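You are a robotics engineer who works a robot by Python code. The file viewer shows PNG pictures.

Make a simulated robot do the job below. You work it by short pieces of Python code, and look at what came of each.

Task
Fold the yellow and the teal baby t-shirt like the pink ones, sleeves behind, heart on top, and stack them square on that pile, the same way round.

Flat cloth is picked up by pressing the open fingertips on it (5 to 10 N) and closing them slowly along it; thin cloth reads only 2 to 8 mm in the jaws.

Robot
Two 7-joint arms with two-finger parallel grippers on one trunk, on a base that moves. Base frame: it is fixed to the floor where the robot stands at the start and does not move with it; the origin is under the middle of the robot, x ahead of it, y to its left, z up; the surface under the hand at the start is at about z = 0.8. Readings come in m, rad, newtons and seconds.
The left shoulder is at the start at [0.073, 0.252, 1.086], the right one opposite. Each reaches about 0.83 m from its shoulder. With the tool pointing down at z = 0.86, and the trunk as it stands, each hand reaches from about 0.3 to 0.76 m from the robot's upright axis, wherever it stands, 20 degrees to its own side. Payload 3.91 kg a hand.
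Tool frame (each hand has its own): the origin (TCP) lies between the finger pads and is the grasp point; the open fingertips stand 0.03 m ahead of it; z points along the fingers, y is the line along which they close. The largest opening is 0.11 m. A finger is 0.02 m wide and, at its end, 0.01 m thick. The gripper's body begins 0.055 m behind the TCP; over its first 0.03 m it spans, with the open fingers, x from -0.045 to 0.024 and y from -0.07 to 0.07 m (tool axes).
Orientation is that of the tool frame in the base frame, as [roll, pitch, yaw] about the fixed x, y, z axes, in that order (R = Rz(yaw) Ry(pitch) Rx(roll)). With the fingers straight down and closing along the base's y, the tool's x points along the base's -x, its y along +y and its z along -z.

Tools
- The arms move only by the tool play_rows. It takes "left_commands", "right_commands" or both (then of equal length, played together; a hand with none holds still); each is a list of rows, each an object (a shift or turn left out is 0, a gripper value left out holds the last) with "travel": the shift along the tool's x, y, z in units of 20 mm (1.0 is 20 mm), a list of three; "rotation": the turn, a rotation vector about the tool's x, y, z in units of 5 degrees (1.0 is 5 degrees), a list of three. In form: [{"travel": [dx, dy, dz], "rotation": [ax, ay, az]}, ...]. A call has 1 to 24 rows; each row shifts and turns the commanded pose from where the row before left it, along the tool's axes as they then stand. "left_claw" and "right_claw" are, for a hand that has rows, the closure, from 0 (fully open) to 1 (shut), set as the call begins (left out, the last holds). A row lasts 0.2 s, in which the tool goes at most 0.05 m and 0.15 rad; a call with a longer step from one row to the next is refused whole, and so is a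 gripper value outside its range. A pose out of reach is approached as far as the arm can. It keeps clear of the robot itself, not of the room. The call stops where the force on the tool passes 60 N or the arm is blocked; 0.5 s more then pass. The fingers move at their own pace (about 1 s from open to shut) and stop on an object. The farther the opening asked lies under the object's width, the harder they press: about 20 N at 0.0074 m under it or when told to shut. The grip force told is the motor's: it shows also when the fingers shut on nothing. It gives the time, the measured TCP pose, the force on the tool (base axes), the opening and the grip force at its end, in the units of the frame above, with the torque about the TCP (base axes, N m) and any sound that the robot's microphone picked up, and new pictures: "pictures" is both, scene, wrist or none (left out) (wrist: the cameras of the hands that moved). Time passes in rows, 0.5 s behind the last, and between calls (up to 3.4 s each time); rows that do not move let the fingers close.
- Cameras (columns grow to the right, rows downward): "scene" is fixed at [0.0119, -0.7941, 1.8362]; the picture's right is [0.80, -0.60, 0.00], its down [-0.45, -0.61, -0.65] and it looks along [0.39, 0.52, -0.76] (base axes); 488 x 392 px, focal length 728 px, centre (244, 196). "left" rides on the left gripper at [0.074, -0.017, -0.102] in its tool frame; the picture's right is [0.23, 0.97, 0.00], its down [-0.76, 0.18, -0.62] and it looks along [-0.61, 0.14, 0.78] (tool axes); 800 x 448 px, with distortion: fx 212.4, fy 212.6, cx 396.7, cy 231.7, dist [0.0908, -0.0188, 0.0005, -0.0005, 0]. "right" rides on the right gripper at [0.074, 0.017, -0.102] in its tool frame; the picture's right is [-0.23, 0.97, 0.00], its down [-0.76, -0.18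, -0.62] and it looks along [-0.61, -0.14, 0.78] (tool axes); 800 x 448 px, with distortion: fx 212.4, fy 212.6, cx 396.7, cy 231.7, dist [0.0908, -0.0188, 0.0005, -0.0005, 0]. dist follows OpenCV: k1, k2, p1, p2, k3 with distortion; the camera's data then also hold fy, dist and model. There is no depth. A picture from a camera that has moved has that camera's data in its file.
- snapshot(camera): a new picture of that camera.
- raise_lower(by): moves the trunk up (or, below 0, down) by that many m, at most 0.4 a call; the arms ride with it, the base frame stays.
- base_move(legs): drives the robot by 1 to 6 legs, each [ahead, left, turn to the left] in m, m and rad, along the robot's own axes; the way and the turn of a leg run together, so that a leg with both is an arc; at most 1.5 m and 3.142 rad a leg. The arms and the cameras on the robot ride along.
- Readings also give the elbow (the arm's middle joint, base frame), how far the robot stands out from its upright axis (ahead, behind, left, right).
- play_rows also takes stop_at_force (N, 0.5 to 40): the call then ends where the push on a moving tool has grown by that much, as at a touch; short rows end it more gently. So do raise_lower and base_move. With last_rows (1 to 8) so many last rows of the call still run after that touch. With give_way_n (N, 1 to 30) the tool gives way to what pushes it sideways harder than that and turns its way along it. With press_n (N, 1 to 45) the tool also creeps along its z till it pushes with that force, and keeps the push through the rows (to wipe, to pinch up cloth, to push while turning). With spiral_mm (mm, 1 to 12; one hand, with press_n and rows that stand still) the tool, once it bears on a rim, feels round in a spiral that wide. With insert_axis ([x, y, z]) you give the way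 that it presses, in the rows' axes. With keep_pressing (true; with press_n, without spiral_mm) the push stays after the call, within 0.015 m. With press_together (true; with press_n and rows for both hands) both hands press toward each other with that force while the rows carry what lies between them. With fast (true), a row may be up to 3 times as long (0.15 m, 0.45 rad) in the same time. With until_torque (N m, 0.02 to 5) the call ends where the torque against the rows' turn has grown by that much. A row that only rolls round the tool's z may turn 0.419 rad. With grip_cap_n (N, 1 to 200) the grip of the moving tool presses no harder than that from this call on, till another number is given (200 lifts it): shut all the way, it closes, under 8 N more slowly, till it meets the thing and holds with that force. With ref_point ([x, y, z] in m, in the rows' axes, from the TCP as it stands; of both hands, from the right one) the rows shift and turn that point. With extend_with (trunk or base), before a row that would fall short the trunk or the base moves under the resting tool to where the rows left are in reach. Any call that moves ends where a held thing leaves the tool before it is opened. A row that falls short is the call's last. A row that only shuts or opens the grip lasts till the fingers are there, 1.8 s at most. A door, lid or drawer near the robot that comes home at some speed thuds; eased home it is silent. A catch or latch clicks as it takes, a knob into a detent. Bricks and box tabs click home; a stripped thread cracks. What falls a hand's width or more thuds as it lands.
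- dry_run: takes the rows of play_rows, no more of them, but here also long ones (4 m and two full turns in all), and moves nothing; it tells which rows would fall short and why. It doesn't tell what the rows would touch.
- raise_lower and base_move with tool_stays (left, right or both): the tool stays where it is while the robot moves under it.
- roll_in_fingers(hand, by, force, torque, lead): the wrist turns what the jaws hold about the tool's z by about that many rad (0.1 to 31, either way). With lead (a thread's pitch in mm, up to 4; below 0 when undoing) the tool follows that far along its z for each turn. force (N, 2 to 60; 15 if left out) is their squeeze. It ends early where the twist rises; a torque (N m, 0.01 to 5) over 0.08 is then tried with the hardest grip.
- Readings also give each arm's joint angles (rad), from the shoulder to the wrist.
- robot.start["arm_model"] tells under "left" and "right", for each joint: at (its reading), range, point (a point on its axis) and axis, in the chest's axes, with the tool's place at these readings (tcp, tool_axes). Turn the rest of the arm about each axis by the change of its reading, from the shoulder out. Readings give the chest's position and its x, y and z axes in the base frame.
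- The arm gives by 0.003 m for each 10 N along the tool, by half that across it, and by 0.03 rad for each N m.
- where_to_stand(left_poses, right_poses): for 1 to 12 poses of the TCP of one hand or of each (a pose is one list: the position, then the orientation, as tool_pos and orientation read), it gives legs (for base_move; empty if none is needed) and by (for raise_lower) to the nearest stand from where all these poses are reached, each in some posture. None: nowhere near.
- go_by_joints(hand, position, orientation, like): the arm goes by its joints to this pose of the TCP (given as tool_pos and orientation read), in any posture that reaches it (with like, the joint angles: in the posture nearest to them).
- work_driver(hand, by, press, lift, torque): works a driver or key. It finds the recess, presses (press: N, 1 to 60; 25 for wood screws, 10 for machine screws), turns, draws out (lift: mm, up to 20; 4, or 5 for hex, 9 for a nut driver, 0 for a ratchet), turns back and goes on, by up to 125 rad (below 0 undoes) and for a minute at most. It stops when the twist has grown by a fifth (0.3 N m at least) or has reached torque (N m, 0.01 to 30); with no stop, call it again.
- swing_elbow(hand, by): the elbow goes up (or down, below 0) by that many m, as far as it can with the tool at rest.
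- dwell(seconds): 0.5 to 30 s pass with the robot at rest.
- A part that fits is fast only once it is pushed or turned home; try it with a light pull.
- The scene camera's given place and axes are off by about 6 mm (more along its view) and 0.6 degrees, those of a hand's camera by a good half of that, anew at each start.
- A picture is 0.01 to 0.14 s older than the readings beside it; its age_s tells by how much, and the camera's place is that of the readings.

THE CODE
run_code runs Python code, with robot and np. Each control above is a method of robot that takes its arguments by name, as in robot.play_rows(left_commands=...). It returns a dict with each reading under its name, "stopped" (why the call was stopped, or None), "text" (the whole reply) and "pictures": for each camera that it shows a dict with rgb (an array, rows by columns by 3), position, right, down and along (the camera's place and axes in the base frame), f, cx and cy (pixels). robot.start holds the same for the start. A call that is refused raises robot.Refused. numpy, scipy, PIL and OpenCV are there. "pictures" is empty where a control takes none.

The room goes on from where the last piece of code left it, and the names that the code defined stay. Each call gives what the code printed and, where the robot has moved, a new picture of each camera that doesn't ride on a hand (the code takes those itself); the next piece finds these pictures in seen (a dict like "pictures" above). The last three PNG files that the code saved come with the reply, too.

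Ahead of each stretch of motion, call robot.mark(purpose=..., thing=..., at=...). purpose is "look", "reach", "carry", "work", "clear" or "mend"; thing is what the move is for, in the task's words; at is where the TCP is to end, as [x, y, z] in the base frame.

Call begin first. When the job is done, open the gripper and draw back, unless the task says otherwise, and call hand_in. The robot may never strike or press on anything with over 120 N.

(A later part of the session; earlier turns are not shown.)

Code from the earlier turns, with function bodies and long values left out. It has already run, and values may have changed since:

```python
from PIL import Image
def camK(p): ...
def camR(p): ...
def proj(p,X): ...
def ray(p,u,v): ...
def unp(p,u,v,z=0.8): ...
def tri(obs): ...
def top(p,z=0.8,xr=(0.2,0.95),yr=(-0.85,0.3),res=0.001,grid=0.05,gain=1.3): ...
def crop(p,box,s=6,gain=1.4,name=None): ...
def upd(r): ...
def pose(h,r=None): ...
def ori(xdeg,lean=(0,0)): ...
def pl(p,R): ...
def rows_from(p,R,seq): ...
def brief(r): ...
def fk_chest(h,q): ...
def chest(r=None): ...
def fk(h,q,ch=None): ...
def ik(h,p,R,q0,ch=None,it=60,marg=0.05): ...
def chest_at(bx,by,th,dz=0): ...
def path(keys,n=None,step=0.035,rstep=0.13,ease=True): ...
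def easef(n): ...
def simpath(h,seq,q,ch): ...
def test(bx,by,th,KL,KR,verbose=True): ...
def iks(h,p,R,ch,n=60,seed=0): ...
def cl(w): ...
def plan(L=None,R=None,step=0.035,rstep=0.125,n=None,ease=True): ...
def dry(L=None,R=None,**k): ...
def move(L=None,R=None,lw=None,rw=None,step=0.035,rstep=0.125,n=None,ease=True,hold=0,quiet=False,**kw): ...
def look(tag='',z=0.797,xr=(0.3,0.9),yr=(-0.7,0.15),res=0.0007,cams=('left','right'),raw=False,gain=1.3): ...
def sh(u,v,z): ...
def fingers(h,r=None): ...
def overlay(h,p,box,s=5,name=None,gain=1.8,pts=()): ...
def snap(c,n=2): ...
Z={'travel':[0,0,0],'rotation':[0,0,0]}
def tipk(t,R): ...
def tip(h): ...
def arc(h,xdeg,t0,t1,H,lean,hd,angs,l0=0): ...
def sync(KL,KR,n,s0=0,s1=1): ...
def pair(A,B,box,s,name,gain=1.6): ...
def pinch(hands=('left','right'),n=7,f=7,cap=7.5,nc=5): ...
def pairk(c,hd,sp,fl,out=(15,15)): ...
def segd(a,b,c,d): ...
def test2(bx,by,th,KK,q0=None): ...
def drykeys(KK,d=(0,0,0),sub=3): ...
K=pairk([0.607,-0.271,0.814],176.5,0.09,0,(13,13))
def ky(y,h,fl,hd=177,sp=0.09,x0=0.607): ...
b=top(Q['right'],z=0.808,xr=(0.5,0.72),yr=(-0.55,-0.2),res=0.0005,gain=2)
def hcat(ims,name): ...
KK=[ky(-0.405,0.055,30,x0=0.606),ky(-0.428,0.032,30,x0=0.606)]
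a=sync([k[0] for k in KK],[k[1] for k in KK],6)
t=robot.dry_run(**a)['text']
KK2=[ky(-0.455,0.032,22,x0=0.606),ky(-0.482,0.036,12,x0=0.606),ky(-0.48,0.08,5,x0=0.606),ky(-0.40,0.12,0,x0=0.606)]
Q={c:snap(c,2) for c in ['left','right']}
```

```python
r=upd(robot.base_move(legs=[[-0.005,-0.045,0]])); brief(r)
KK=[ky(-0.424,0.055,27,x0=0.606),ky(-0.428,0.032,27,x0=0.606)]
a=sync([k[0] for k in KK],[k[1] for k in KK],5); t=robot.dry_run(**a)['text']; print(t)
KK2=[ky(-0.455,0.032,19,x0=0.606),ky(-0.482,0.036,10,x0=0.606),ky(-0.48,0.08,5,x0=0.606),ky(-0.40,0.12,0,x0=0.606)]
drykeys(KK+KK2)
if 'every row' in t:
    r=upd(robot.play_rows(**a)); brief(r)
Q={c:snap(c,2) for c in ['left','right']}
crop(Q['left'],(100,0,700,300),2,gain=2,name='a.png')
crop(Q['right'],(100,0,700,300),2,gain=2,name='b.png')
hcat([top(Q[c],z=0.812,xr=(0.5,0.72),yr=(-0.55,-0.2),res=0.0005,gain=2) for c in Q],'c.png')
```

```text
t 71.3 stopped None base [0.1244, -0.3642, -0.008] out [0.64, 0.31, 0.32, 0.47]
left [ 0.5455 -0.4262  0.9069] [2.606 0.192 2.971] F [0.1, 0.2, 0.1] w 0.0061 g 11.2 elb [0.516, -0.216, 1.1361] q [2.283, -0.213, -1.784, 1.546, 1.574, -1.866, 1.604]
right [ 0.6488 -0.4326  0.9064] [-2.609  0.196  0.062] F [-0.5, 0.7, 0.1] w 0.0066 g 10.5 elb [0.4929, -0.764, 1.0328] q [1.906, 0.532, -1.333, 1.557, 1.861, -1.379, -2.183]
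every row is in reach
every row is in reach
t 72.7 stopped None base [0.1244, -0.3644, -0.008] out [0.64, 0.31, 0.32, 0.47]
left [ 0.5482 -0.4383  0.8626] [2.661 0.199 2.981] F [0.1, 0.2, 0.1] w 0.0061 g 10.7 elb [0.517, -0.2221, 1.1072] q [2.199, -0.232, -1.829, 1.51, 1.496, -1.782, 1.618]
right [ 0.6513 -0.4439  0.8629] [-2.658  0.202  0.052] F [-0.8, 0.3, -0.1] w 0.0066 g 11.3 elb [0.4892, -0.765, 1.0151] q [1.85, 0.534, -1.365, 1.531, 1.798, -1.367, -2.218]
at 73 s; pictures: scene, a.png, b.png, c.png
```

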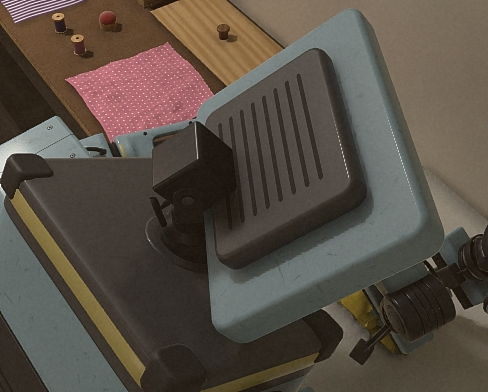

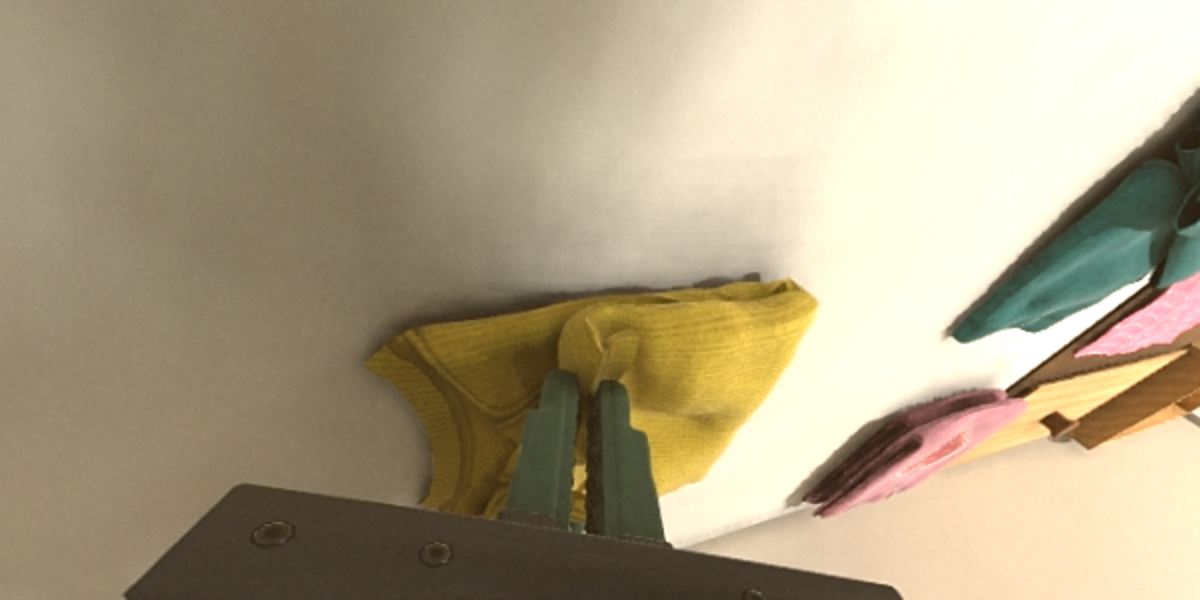

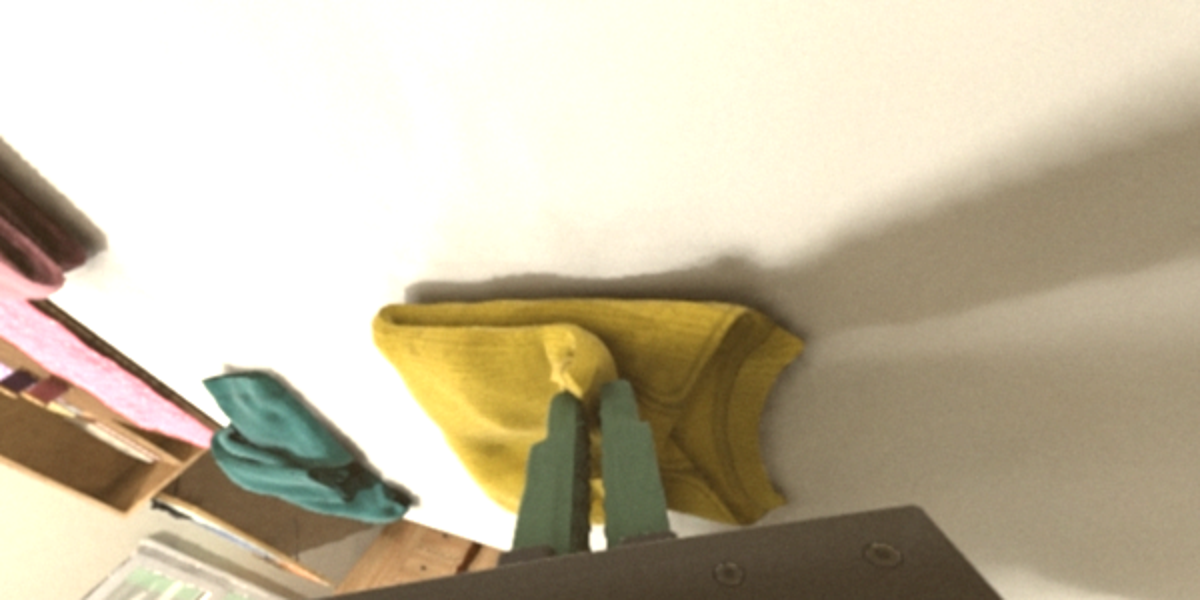

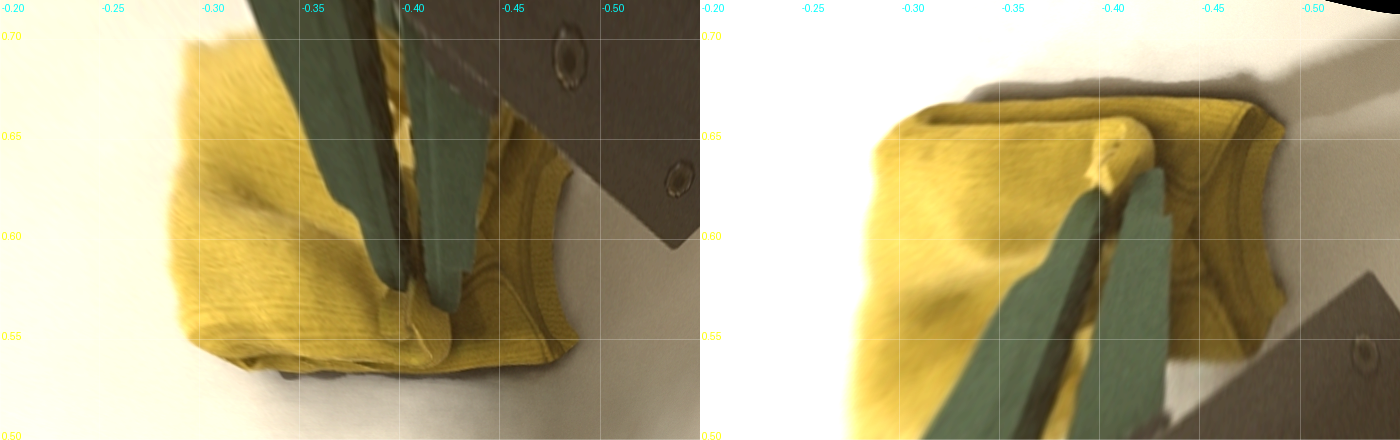

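```python
robot.mark(purpose='clear',thing='yellow baby t-shirt, hem',at=[0.655,-0.36,0.93])
r=upd(robot.play_rows(left_commands=[Z]*2,right_commands=[Z]*2,left_claw=cl(0.034),right_claw=cl(0.034)))
KK2=[ky(-0.455,0.032,19,x0=0.606),ky(-0.485,0.034,10,x0=0.606),ky(-0.48,0.07,5,x0=0.606),ky(-0.42,0.10,2,x0=0.606),ky(-0.34,0.095,0,x0=0.606)]
a=sync([k[0] for k in KK2],[k[1] for k in KK2],14); t=robot.dry_run(**a)['text']; print(t)
if 'every row' in t:
    r=upd(robot.play_rows(**a)); brief(r)
Q={c:snap(c,2) for c in ['left','right']}
crop(Q['left'],(100,0,700,300),2,gain=2,name='a.png')
crop(Q['right'],(100,0,700,300),2,gain=2,name='b.png')
hcat([top(Q[c],z=0.820,xr=(0.5,0.72),yr=(-0.55,-0.2),res=0.0005,gain=2) for c in Q],'c.png')
```

```text
every row is in reach
t 76.8 stopped None base [0.1244, -0.3644, -0.008] out [0.65, 0.31, 0.4, 0.31]
left [ 0.5508 -0.3373  0.9301] [3.14  0.23  3.093] F [0.0, -0.1, 0.0] w 0.0342 g 0.1 elb [0.5209, -0.027, 1.1269] q [2.232, 0.361, -1.609, 2.07, 1.45, -1.545, 1.672]
right [ 0.6552 -0.3427  0.9296] [-3.139  0.227 -0.054] F [0.1, 0.9, 0.3] w 0.0337 g 0.0 elb [0.531, -0.6041, 1.0938] q [2.119, 0.038, -1.503, 1.141, 1.765, -1.73, -1.969]
at 77 s; pictures: scene, a.png, b.png, c.png
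```

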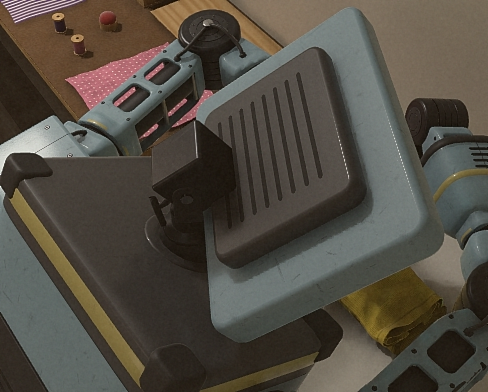

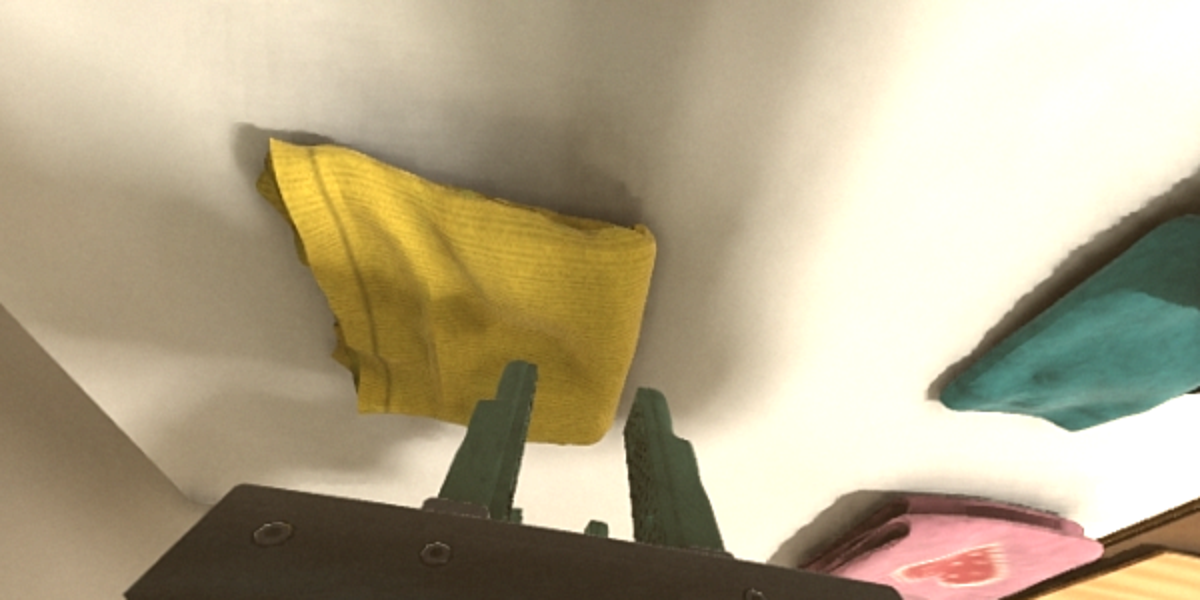

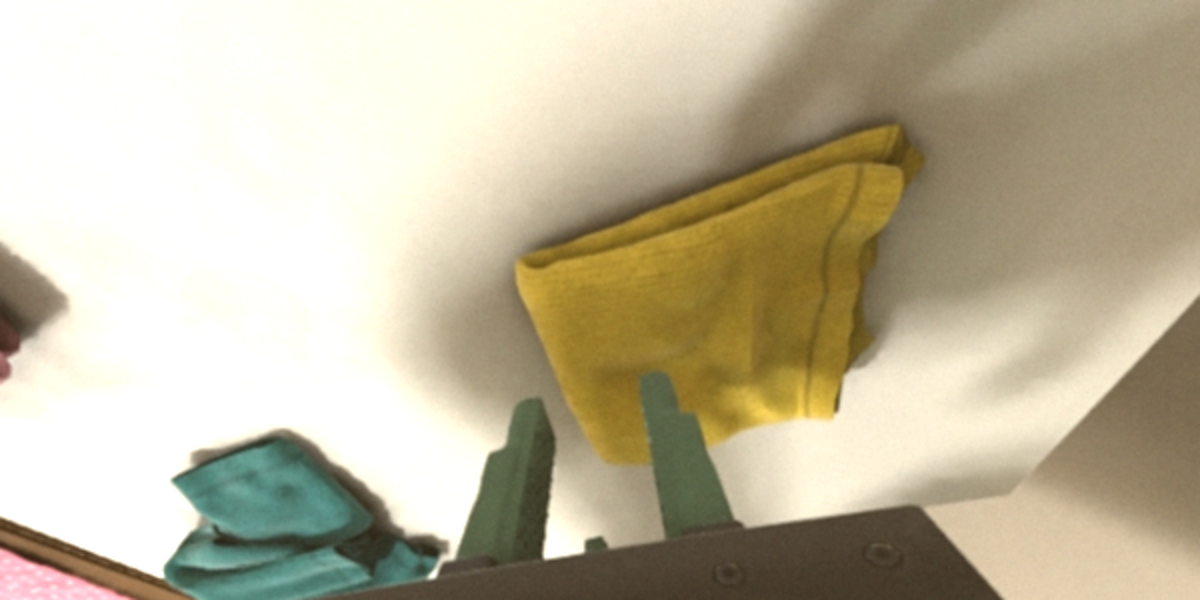

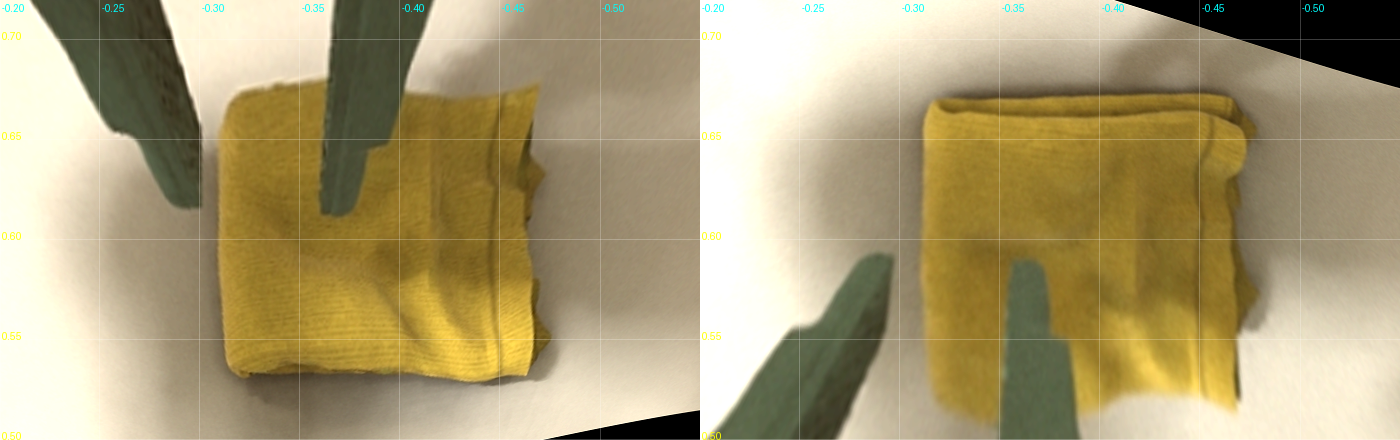

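```python
robot.mark(purpose='reach',thing='folded yellow baby t-shirt',at=[0.655,-0.325,0.84])
K0=pairk([0.602,-0.327,0.85],179.5,0.09,-8,(13,13)); K=pairk([0.602,-0.328,0.816],179.5,0.09,-10,(13,13))
move(L=[K0[0],K[0]],R=[K0[1],K[1]],step=0.02,lw=0.04,rw=0.04)
Qa={c:snap(c,1) for c in ['left','right']}
r=upd(robot.play_rows(left_commands=[Z]*7,right_commands=[Z]*7,press_n=7)); brief(r)
Q={c:snap(c,1) for c in ['left','right']}
pair(Qa['left'],Q['left'],(300,100,500,280),4,'a.png',2)
pair(Qa['right'],Q['right'],(300,100,500,280),4,'b.png',2)
```

```text
t 78.5 stopped None base [0.1244, -0.3644, -0.008] out [0.65, 0.31, 0.45, 0.31]
left [ 0.5506 -0.3223  0.844 ] [-2.964  0.222 -3.112] F [-0.1, 0.1, 0.2] w 0.0401 g 0.2 elb [0.508, 0.0171, 1.0641] q [2.047, 0.499, -1.707, 2.147, 1.19, -1.316, 1.721]
right [ 0.6539 -0.3234  0.845 ] [ 2.96   0.223 -0.047] F [0.0, 0.8, 0.5] w 0.0398 g 0.0 elb [0.5219, -0.544, 1.0591] q [2.032, -0.143, -1.651, 0.922, 1.669, -1.731, -2.051]
t 80.4 stopped None base [0.1244, -0.3644, -0.008] out [0.65, 0.31, 0.45, 0.31]
left [ 0.5522 -0.3243  0.8346] [-2.962  0.221 -3.114] F [-0.5, -0.5, 4.1] w 0.0399 g 0.1 elb [0.508, 0.015, 1.0571] q [2.028, 0.492, -1.716, 2.131, 1.168, -1.306, 1.716]
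right [ 0.6515 -0.325   0.838 ] [ 2.962  0.222 -0.047] F [0.2, 0.8, 7.0] w 0.0394 g 0.1 elb [0.5221, -0.5458, 1.0542] q [2.018, -0.136, -1.655, 0.937, 1.658, -1.721, -2.044]
at 81 s; pictures: scene, a.png, b.png
```

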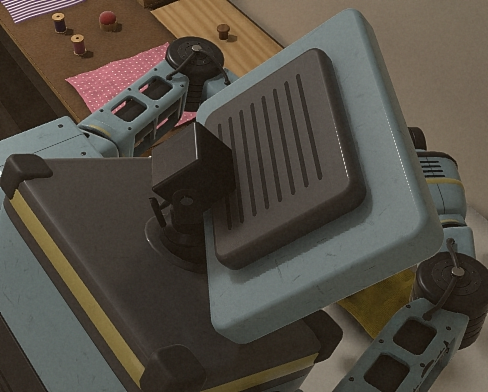

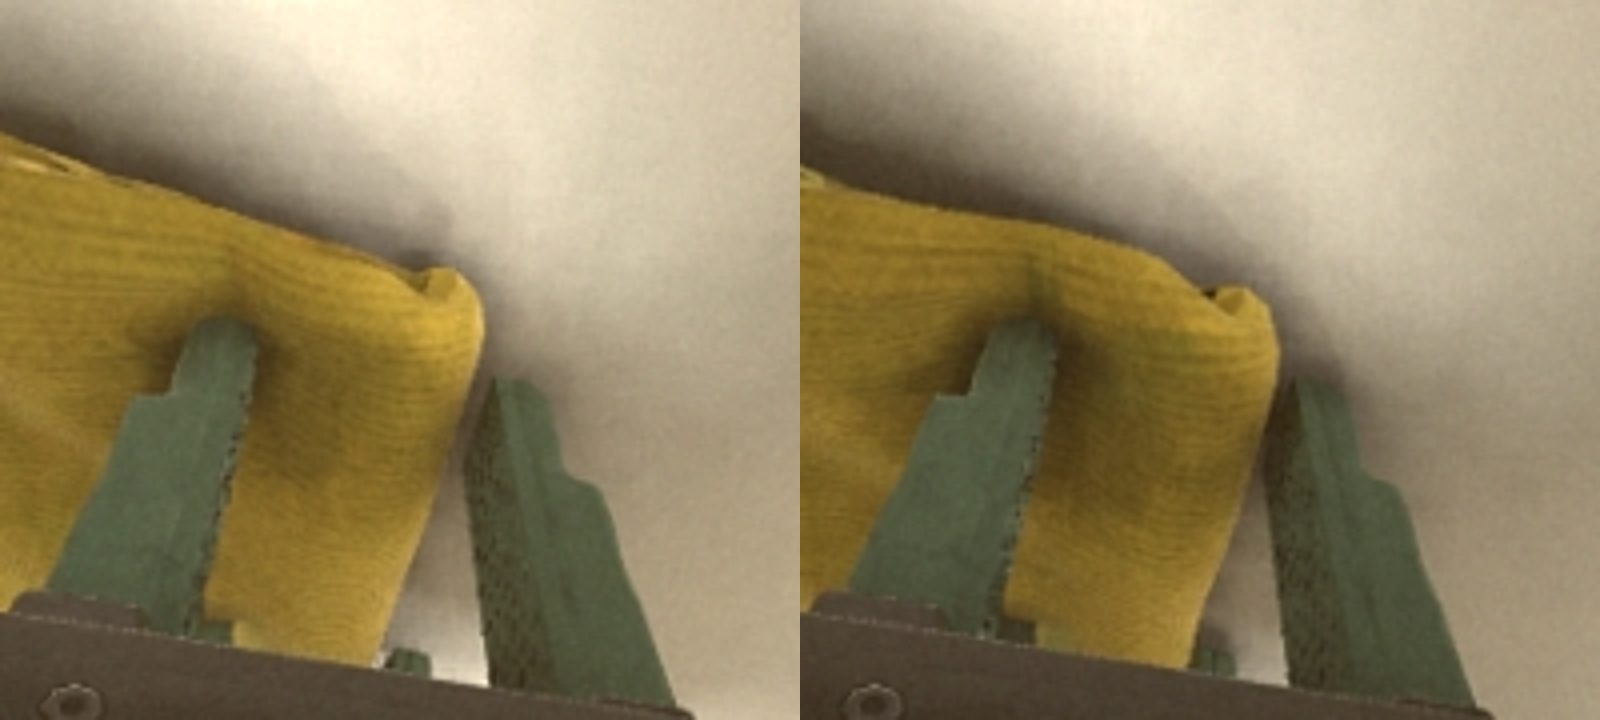

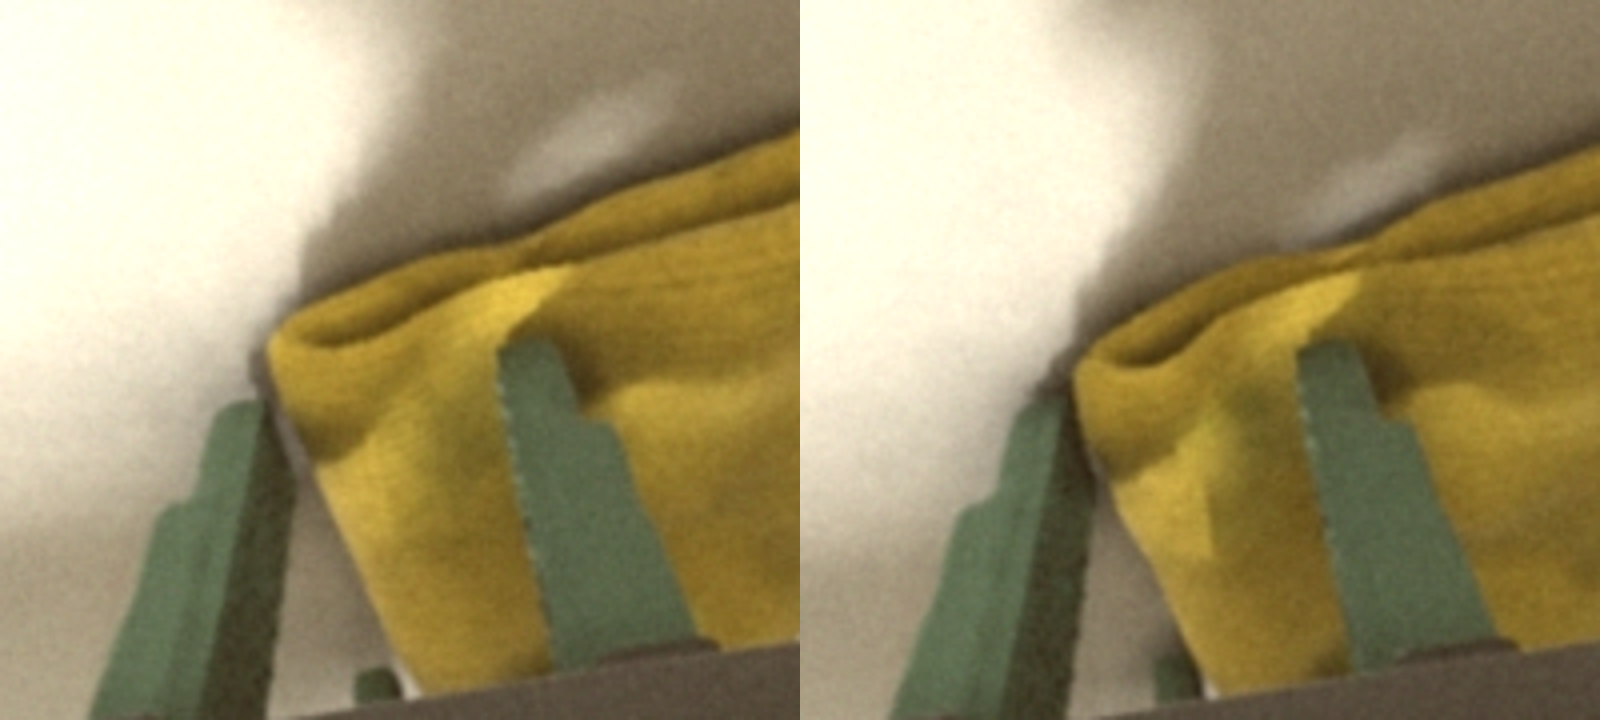

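```python
robot.mark(purpose='work',thing='folded yellow baby t-shirt, pinch the fold',at=[0.6515,-0.325,0.838])
r=upd(robot.play_rows(left_commands=[Z]*5,right_commands=[Z]*5,press_n=6,left_claw=1,right_claw=1,grip_cap_n=7.5)); brief(r)
Q={c:snap(c,1) for c in ['left','right']}
crop(Q['left'],(230,60,560,280),4,2,'a.png')
crop(Q['right'],(230,60,560,280),4,2,'b.png')
```

```text
t 86.0 stopped None base [0.1244, -0.3644, -0.008] out [0.65, 0.31, 0.45, 0.31]
left [ 0.5529 -0.325   0.8356] [-2.956  0.229 -3.114] F [-0.9, 0.2, 7.8] w 0.0109 g 7.1 elb [0.5081, 0.015, 1.0559] q [2.023, 0.496, -1.709, 2.133, 1.159, -1.307, 1.714]
right [ 0.6515 -0.325   0.8401] [ 2.955  0.225 -0.046] F [0.8, -0.2, 6.9] w 0.0128 g 5.6 elb [0.5219, -0.544, 1.054] q [2.016, -0.141, -1.644, 0.929, 1.651, -1.737, -2.047]
at 86 s; pictures: scene, a.png, b.png
```

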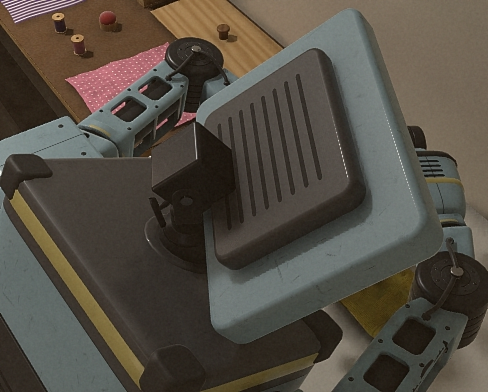

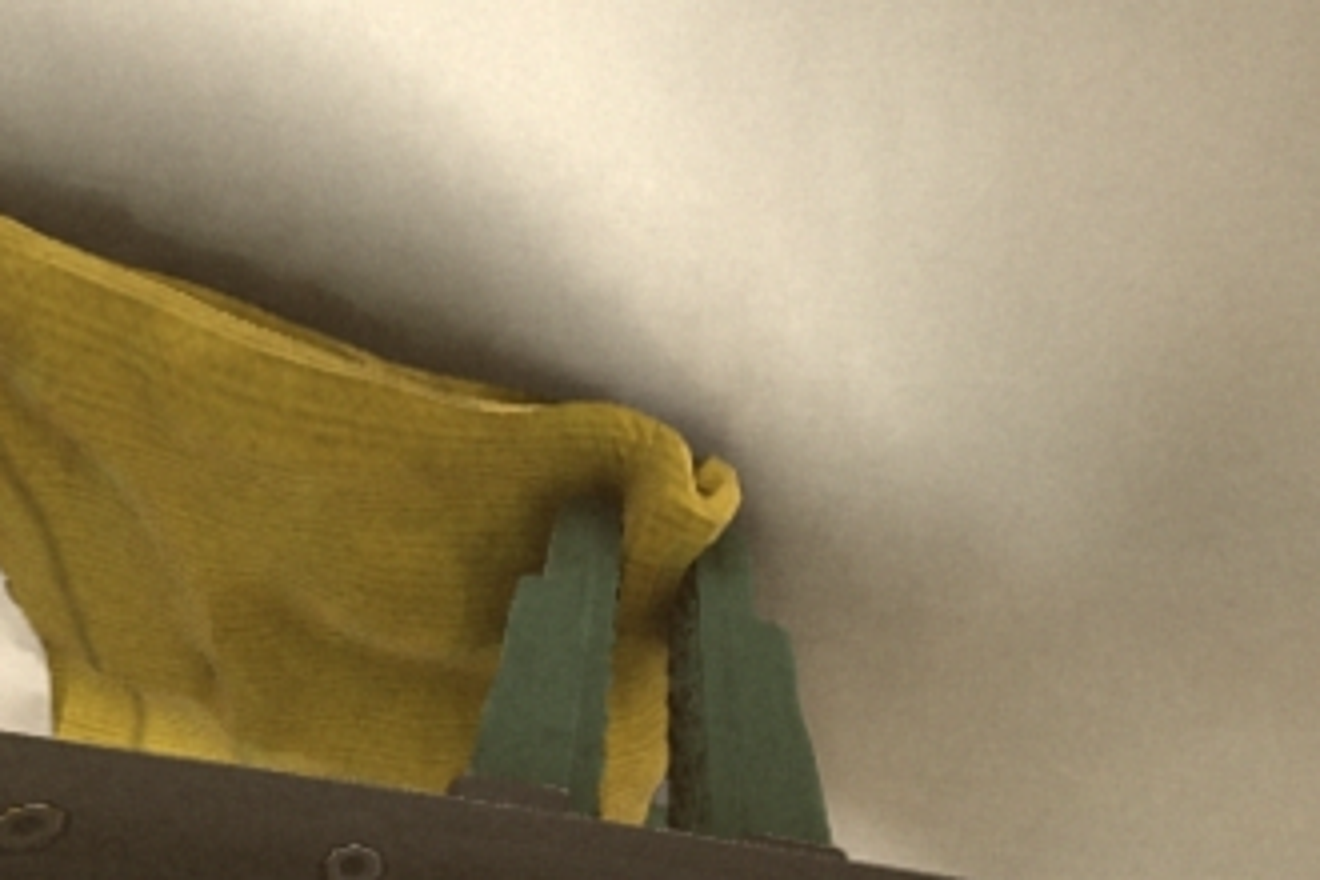

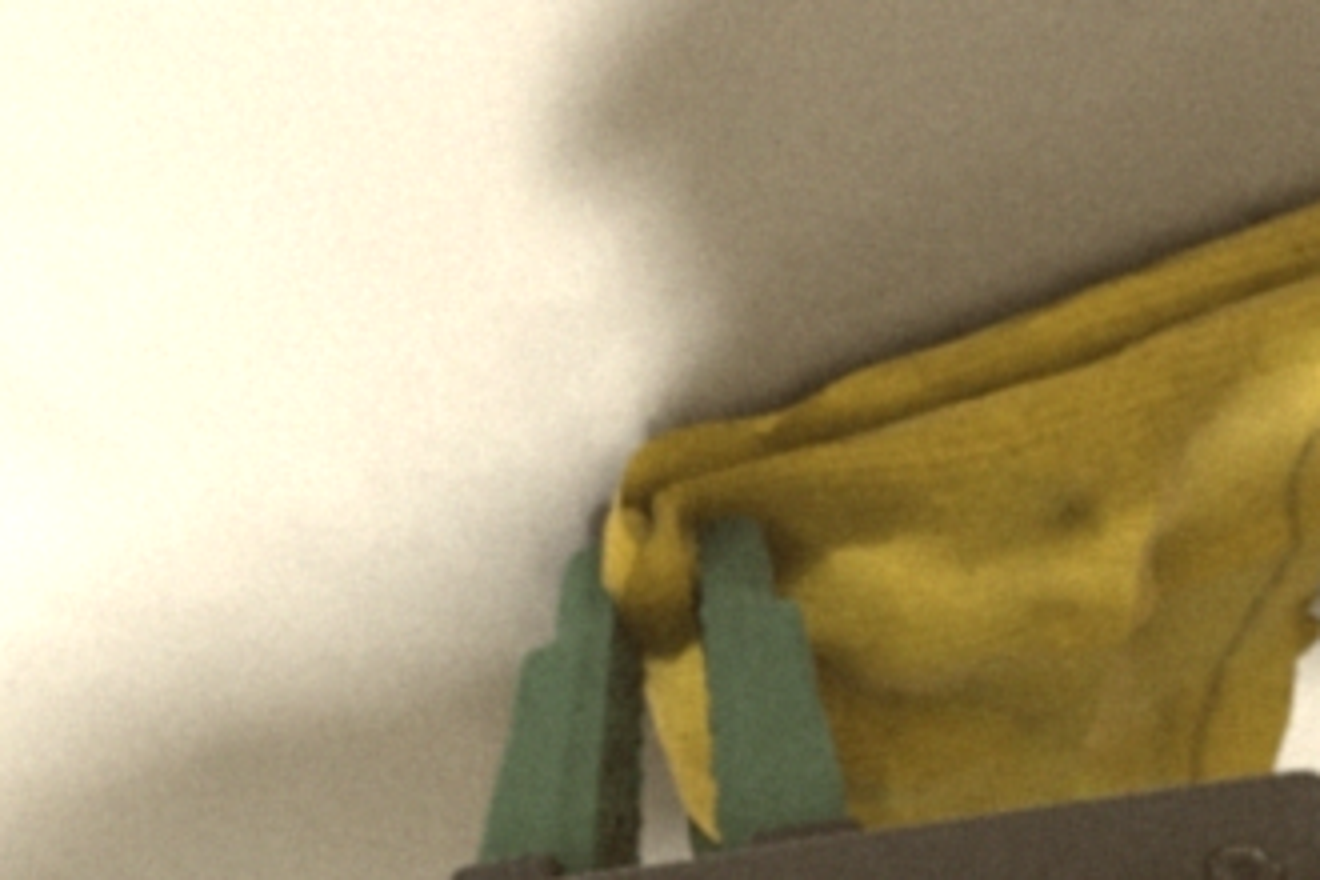

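```python
KK=[pairk([0.602,-0.335,0.85],179.5,0.09,-8,(13,13)),pairk([0.604,-0.36,0.91],178,0.09,-4,(13,13)),pairk([0.608,-0.375,0.97],172,0.09,0,(13,13)),
    pairk([0.615,-0.37,1.005],155,0.09,5,(13,13)),pairk([0.625,-0.365,1.02],133,0.09,12,(13,13)),pairk([0.64,-0.36,1.025],111,0.09,20,(13,13)),pairk([0.66,-0.36,1.025],88.5,0.09,28,(13,13))]
a=sync([k[0] for k in KK],[k[1] for k in KK],24); t=robot.dry_run(**a)['text']; print(t)
print(max(np.linalg.norm(x['rotation'])*5 for x in a['left_commands']))
_=test2(0.124,-0.364,0,KK[2::2])
```

```text
every row is in reach
7.45707210657476
 l [ 0.56 -0.37  1.  ] e0.000 [ 2.3  0.3 -1.5  1.9  1.6 -1.6  1.5] elb[ 0.52 -0.05  1.16]
 r [ 0.66 -0.38  1.  ] e0.000 [ 2.2  0.2 -1.4  1.2  1.8 -1.8 -1.9] elb[ 0.53 -0.64  1.13]
    arm gap 0.170
 l [ 0.59 -0.33  1.05] e0.000 [ 2.4  0.4 -1.4  1.9  1.6 -1.7  0.7] elb[ 0.51 -0.02  1.18]
 r [ 0.66 -0.41  1.05] e0.000 [ 2.3  0.4 -1.3  1.5  1.8 -1.6 -1.2] elb[ 0.51 -0.72  1.14]
    arm gap 0.189
 l [ 0.65 -0.31  1.05] e0.000 [ 2.3  0.5 -1.4  1.9  1.4 -1.4 -0.2] elb[0.49 0.03 1.16]
 r [ 0.64 -0.41  1.05] e0.000 [ 2.4  0.5 -1.5  1.9  1.4 -1.4 -0.1] elb[ 0.5  -0.75  1.16]
    arm gap 0.189
at 86 s; pictures: scene
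```

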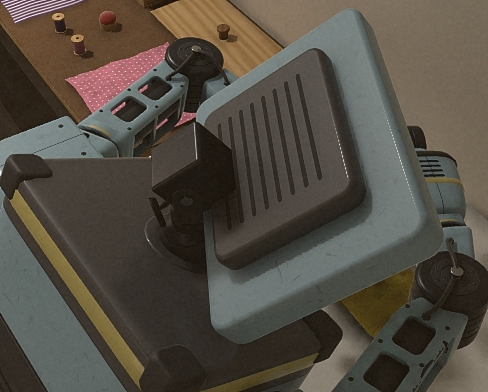

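```python
robot.mark(purpose='carry',thing='folded yellow baby t-shirt',at=[0.675,-0.06,0.88])
r=upd(robot.play_rows(**a,grip_cap_n=10)); brief(r)
Q={c:snap(c,2) for c in ['left','right']}
crop(Q['left'],(100,0,700,300),2,gain=1.8,name='a.png')
crop(Q['right'],(100,0,700,300),2,gain=1.8,name='b.png')
```

```text
t 91.3 stopped None base [0.1244, -0.3644, -0.008] out [0.55, 0.31, 0.46, 0.44]
left [ 0.6488 -0.3079  1.047 ] [2.644 0.2   1.443] F [0.0, -0.4, -0.5] w 0.0075 g 13.0 elb [0.495, 0.0309, 1.15] q [2.313, 0.548, -1.417, 1.944, 1.395, -1.433, -0.215]
right [ 0.6444 -0.4119  1.0474] [-2.637  0.208 -1.491] F [0.2, 0.6, 0.1] w 0.0082 g 10.3 elb [0.4939, -0.7521, 1.159] q [2.342, 0.492, -1.45, 1.93, 1.386, -1.424, -0.134]
at 92 s; pictures: scene, a.png, b.png
```

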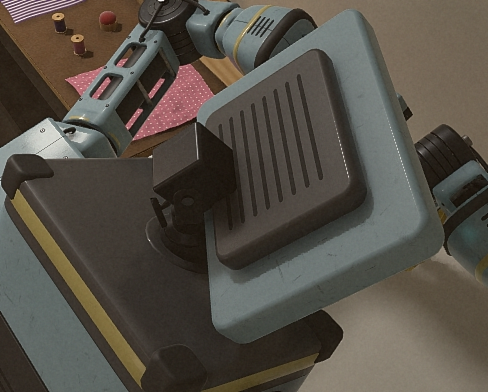

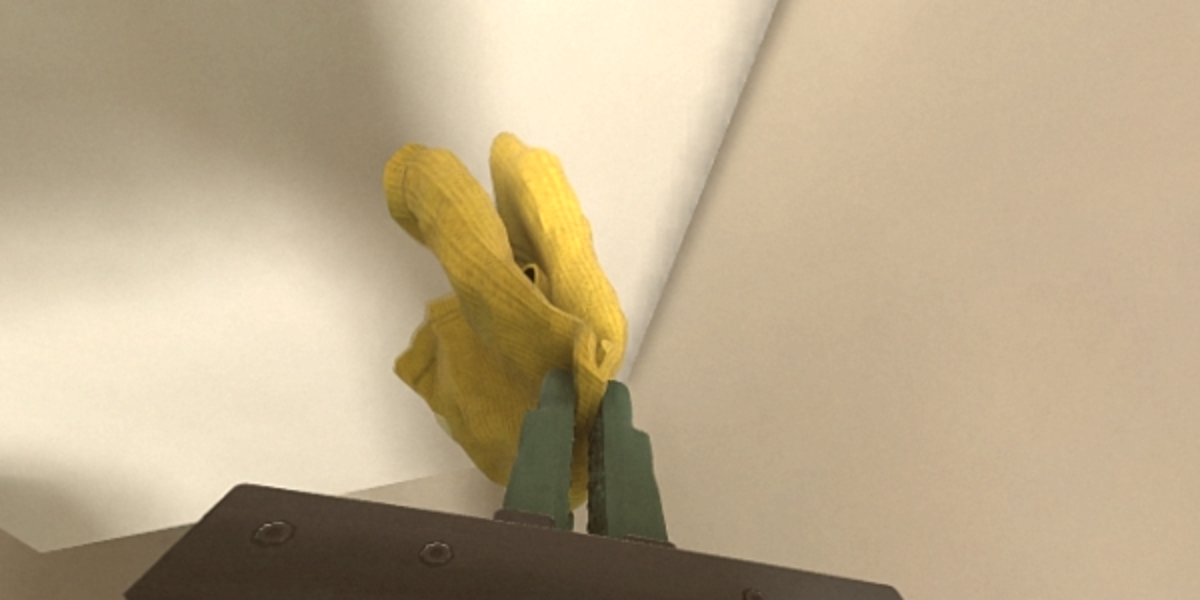

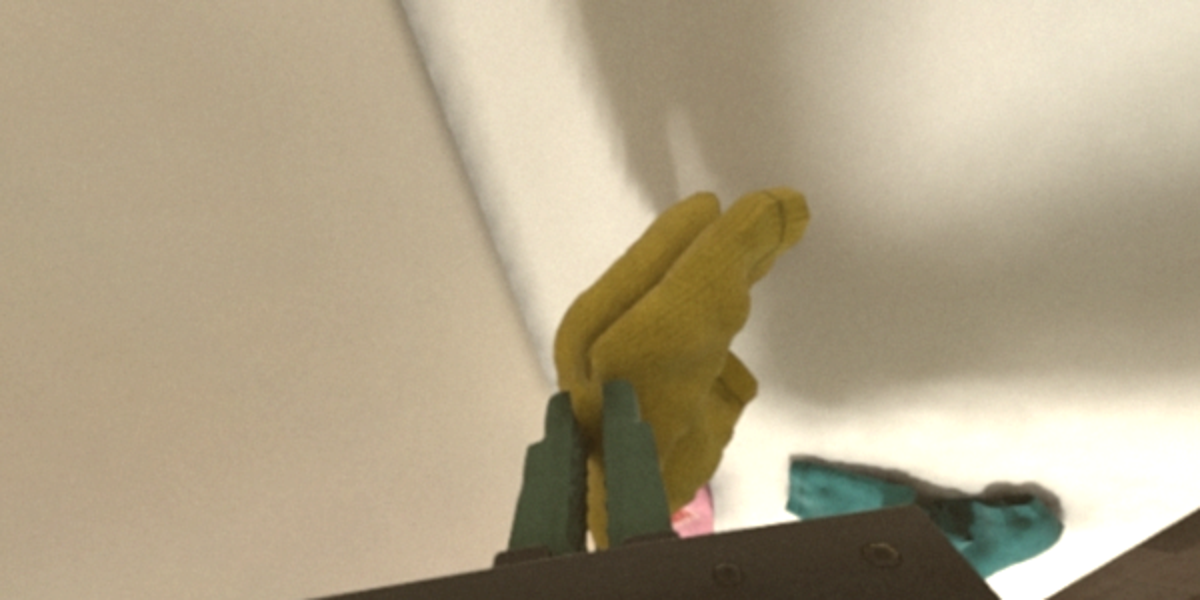

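```python
print('tips',tip('left').round(3),tip('right').round(3))
print('left hem corner',tri([(Q['left'],294,88),(Q['right'],478,194)]))
print('right hem corner',tri([(Q['left'],298,185),(Q['right'],503,103)]))
def aty(p,u,v,y):
    d=ray(p,u,v); return p['position']+d*(y-p['position'][1])/d[1]
print('left shoulder',aty(Q['left'],352,67,-0.295),aty(Q['left'],352,67,-0.285))
print('right shoulder',aty(Q['right'],454,97,-0.425),aty(Q['right'],454,97,-0.435))
crop(Q['left'],(270,50,440,270),5,gain=1.6,name='a.png')
crop(Q['right'],(360,70,530,290),5,gain=2,name='b.png')
```

```text
tips [ 0.662 -0.315  1.021] [ 0.658 -0.405  1.022]
left hem corner (array([ 0.62642515, -0.30134311,  0.89633106]), [0.0008224684756800565, 0.0008224684756800886])
right hem corner (array([ 0.61310516, -0.40667789,  0.89211033]), [8.929808956415308e-05, 8.929808956412864e-05])
left shoulder [ 0.68721311 -0.295       0.85830053] [ 0.6767431  -0.285       0.88907492]
right shoulder [ 0.64865084 -0.425       0.91423138] [ 0.64144448 -0.435       0.93737654]
at 92 s; pictures: a.png, b.png
```

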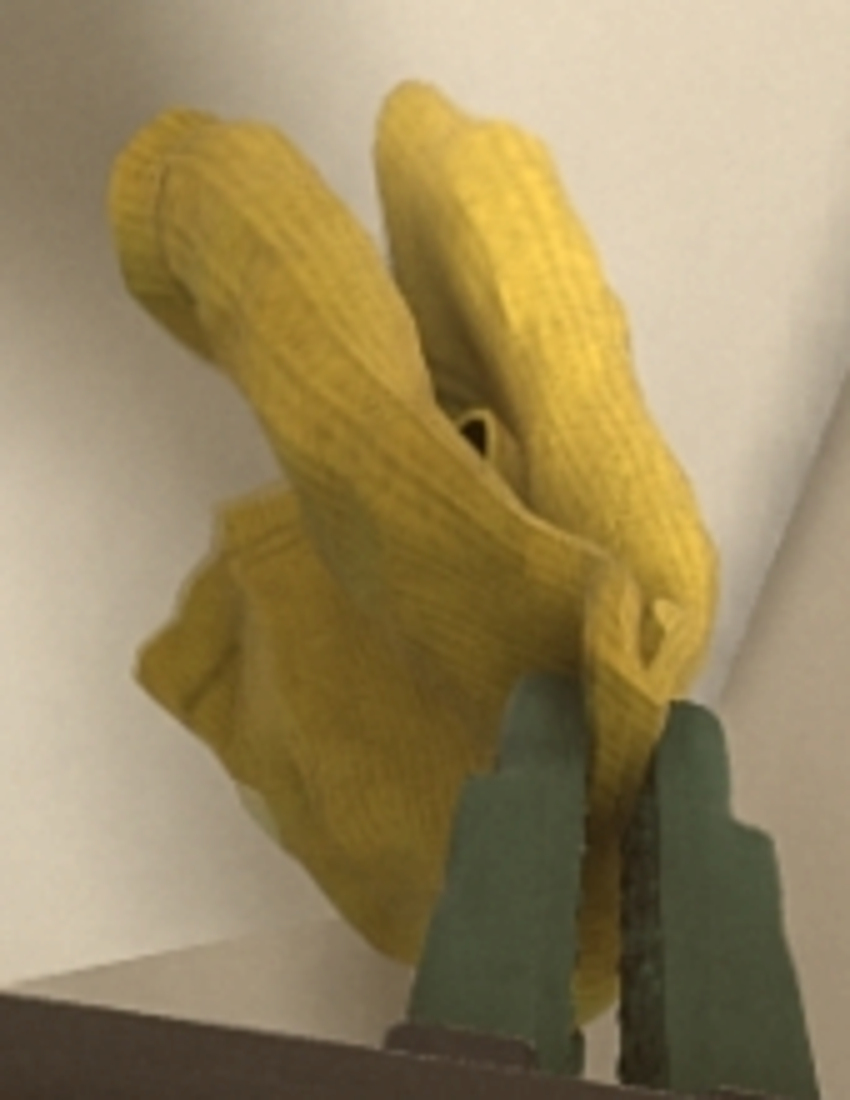

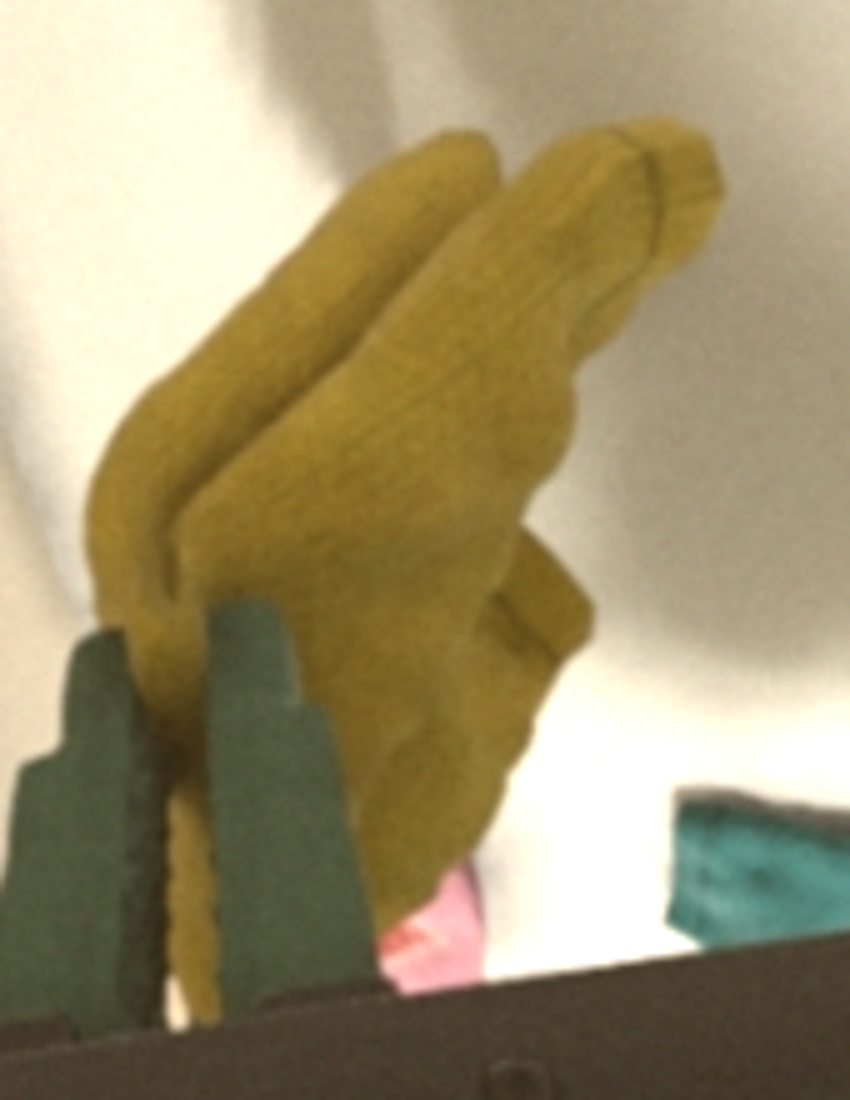

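```python
r=upd(robot.base_move(legs=[[0.035,0.353,0.0]])); brief(r)
Q={c:snap(c,2) for c in ['left','right']}
crop(Q['left'],(100,0,700,300),2,gain=1.6,name='a.png')
crop(Q['right'],(100,0,700,300),2,gain=1.6,name='b.png')
hcat([top(Q[c],z=0.835,xr=(0.6,0.92),yr=(-0.15,0.15),res=0.0005,gain=1.5) for c in Q],'c.png')
```

```text
t 96.0 stopped None base [0.1633, -0.0086, -0.009] out [0.55, 0.31, 0.46, 0.44]
left [0.6865 0.0455 1.0472] [2.644 0.199 1.445] F [0.0, -0.4, -0.3] w 0.0075 g 13.3 elb [0.5329, 0.3851, 1.1498] q [2.313, 0.546, -1.419, 1.943, 1.395, -1.435, -0.213]
right [ 0.6822 -0.0584  1.0472] [-2.639  0.207 -1.489] F [-0.3, 0.6, 0.1] w 0.0082 g 10.4 elb [0.5321, -0.398, 1.1589] q [2.342, 0.492, -1.45, 1.93, 1.388, -1.424, -0.136]
at 96 s; pictures: scene, a.png, b.png, c.png
```

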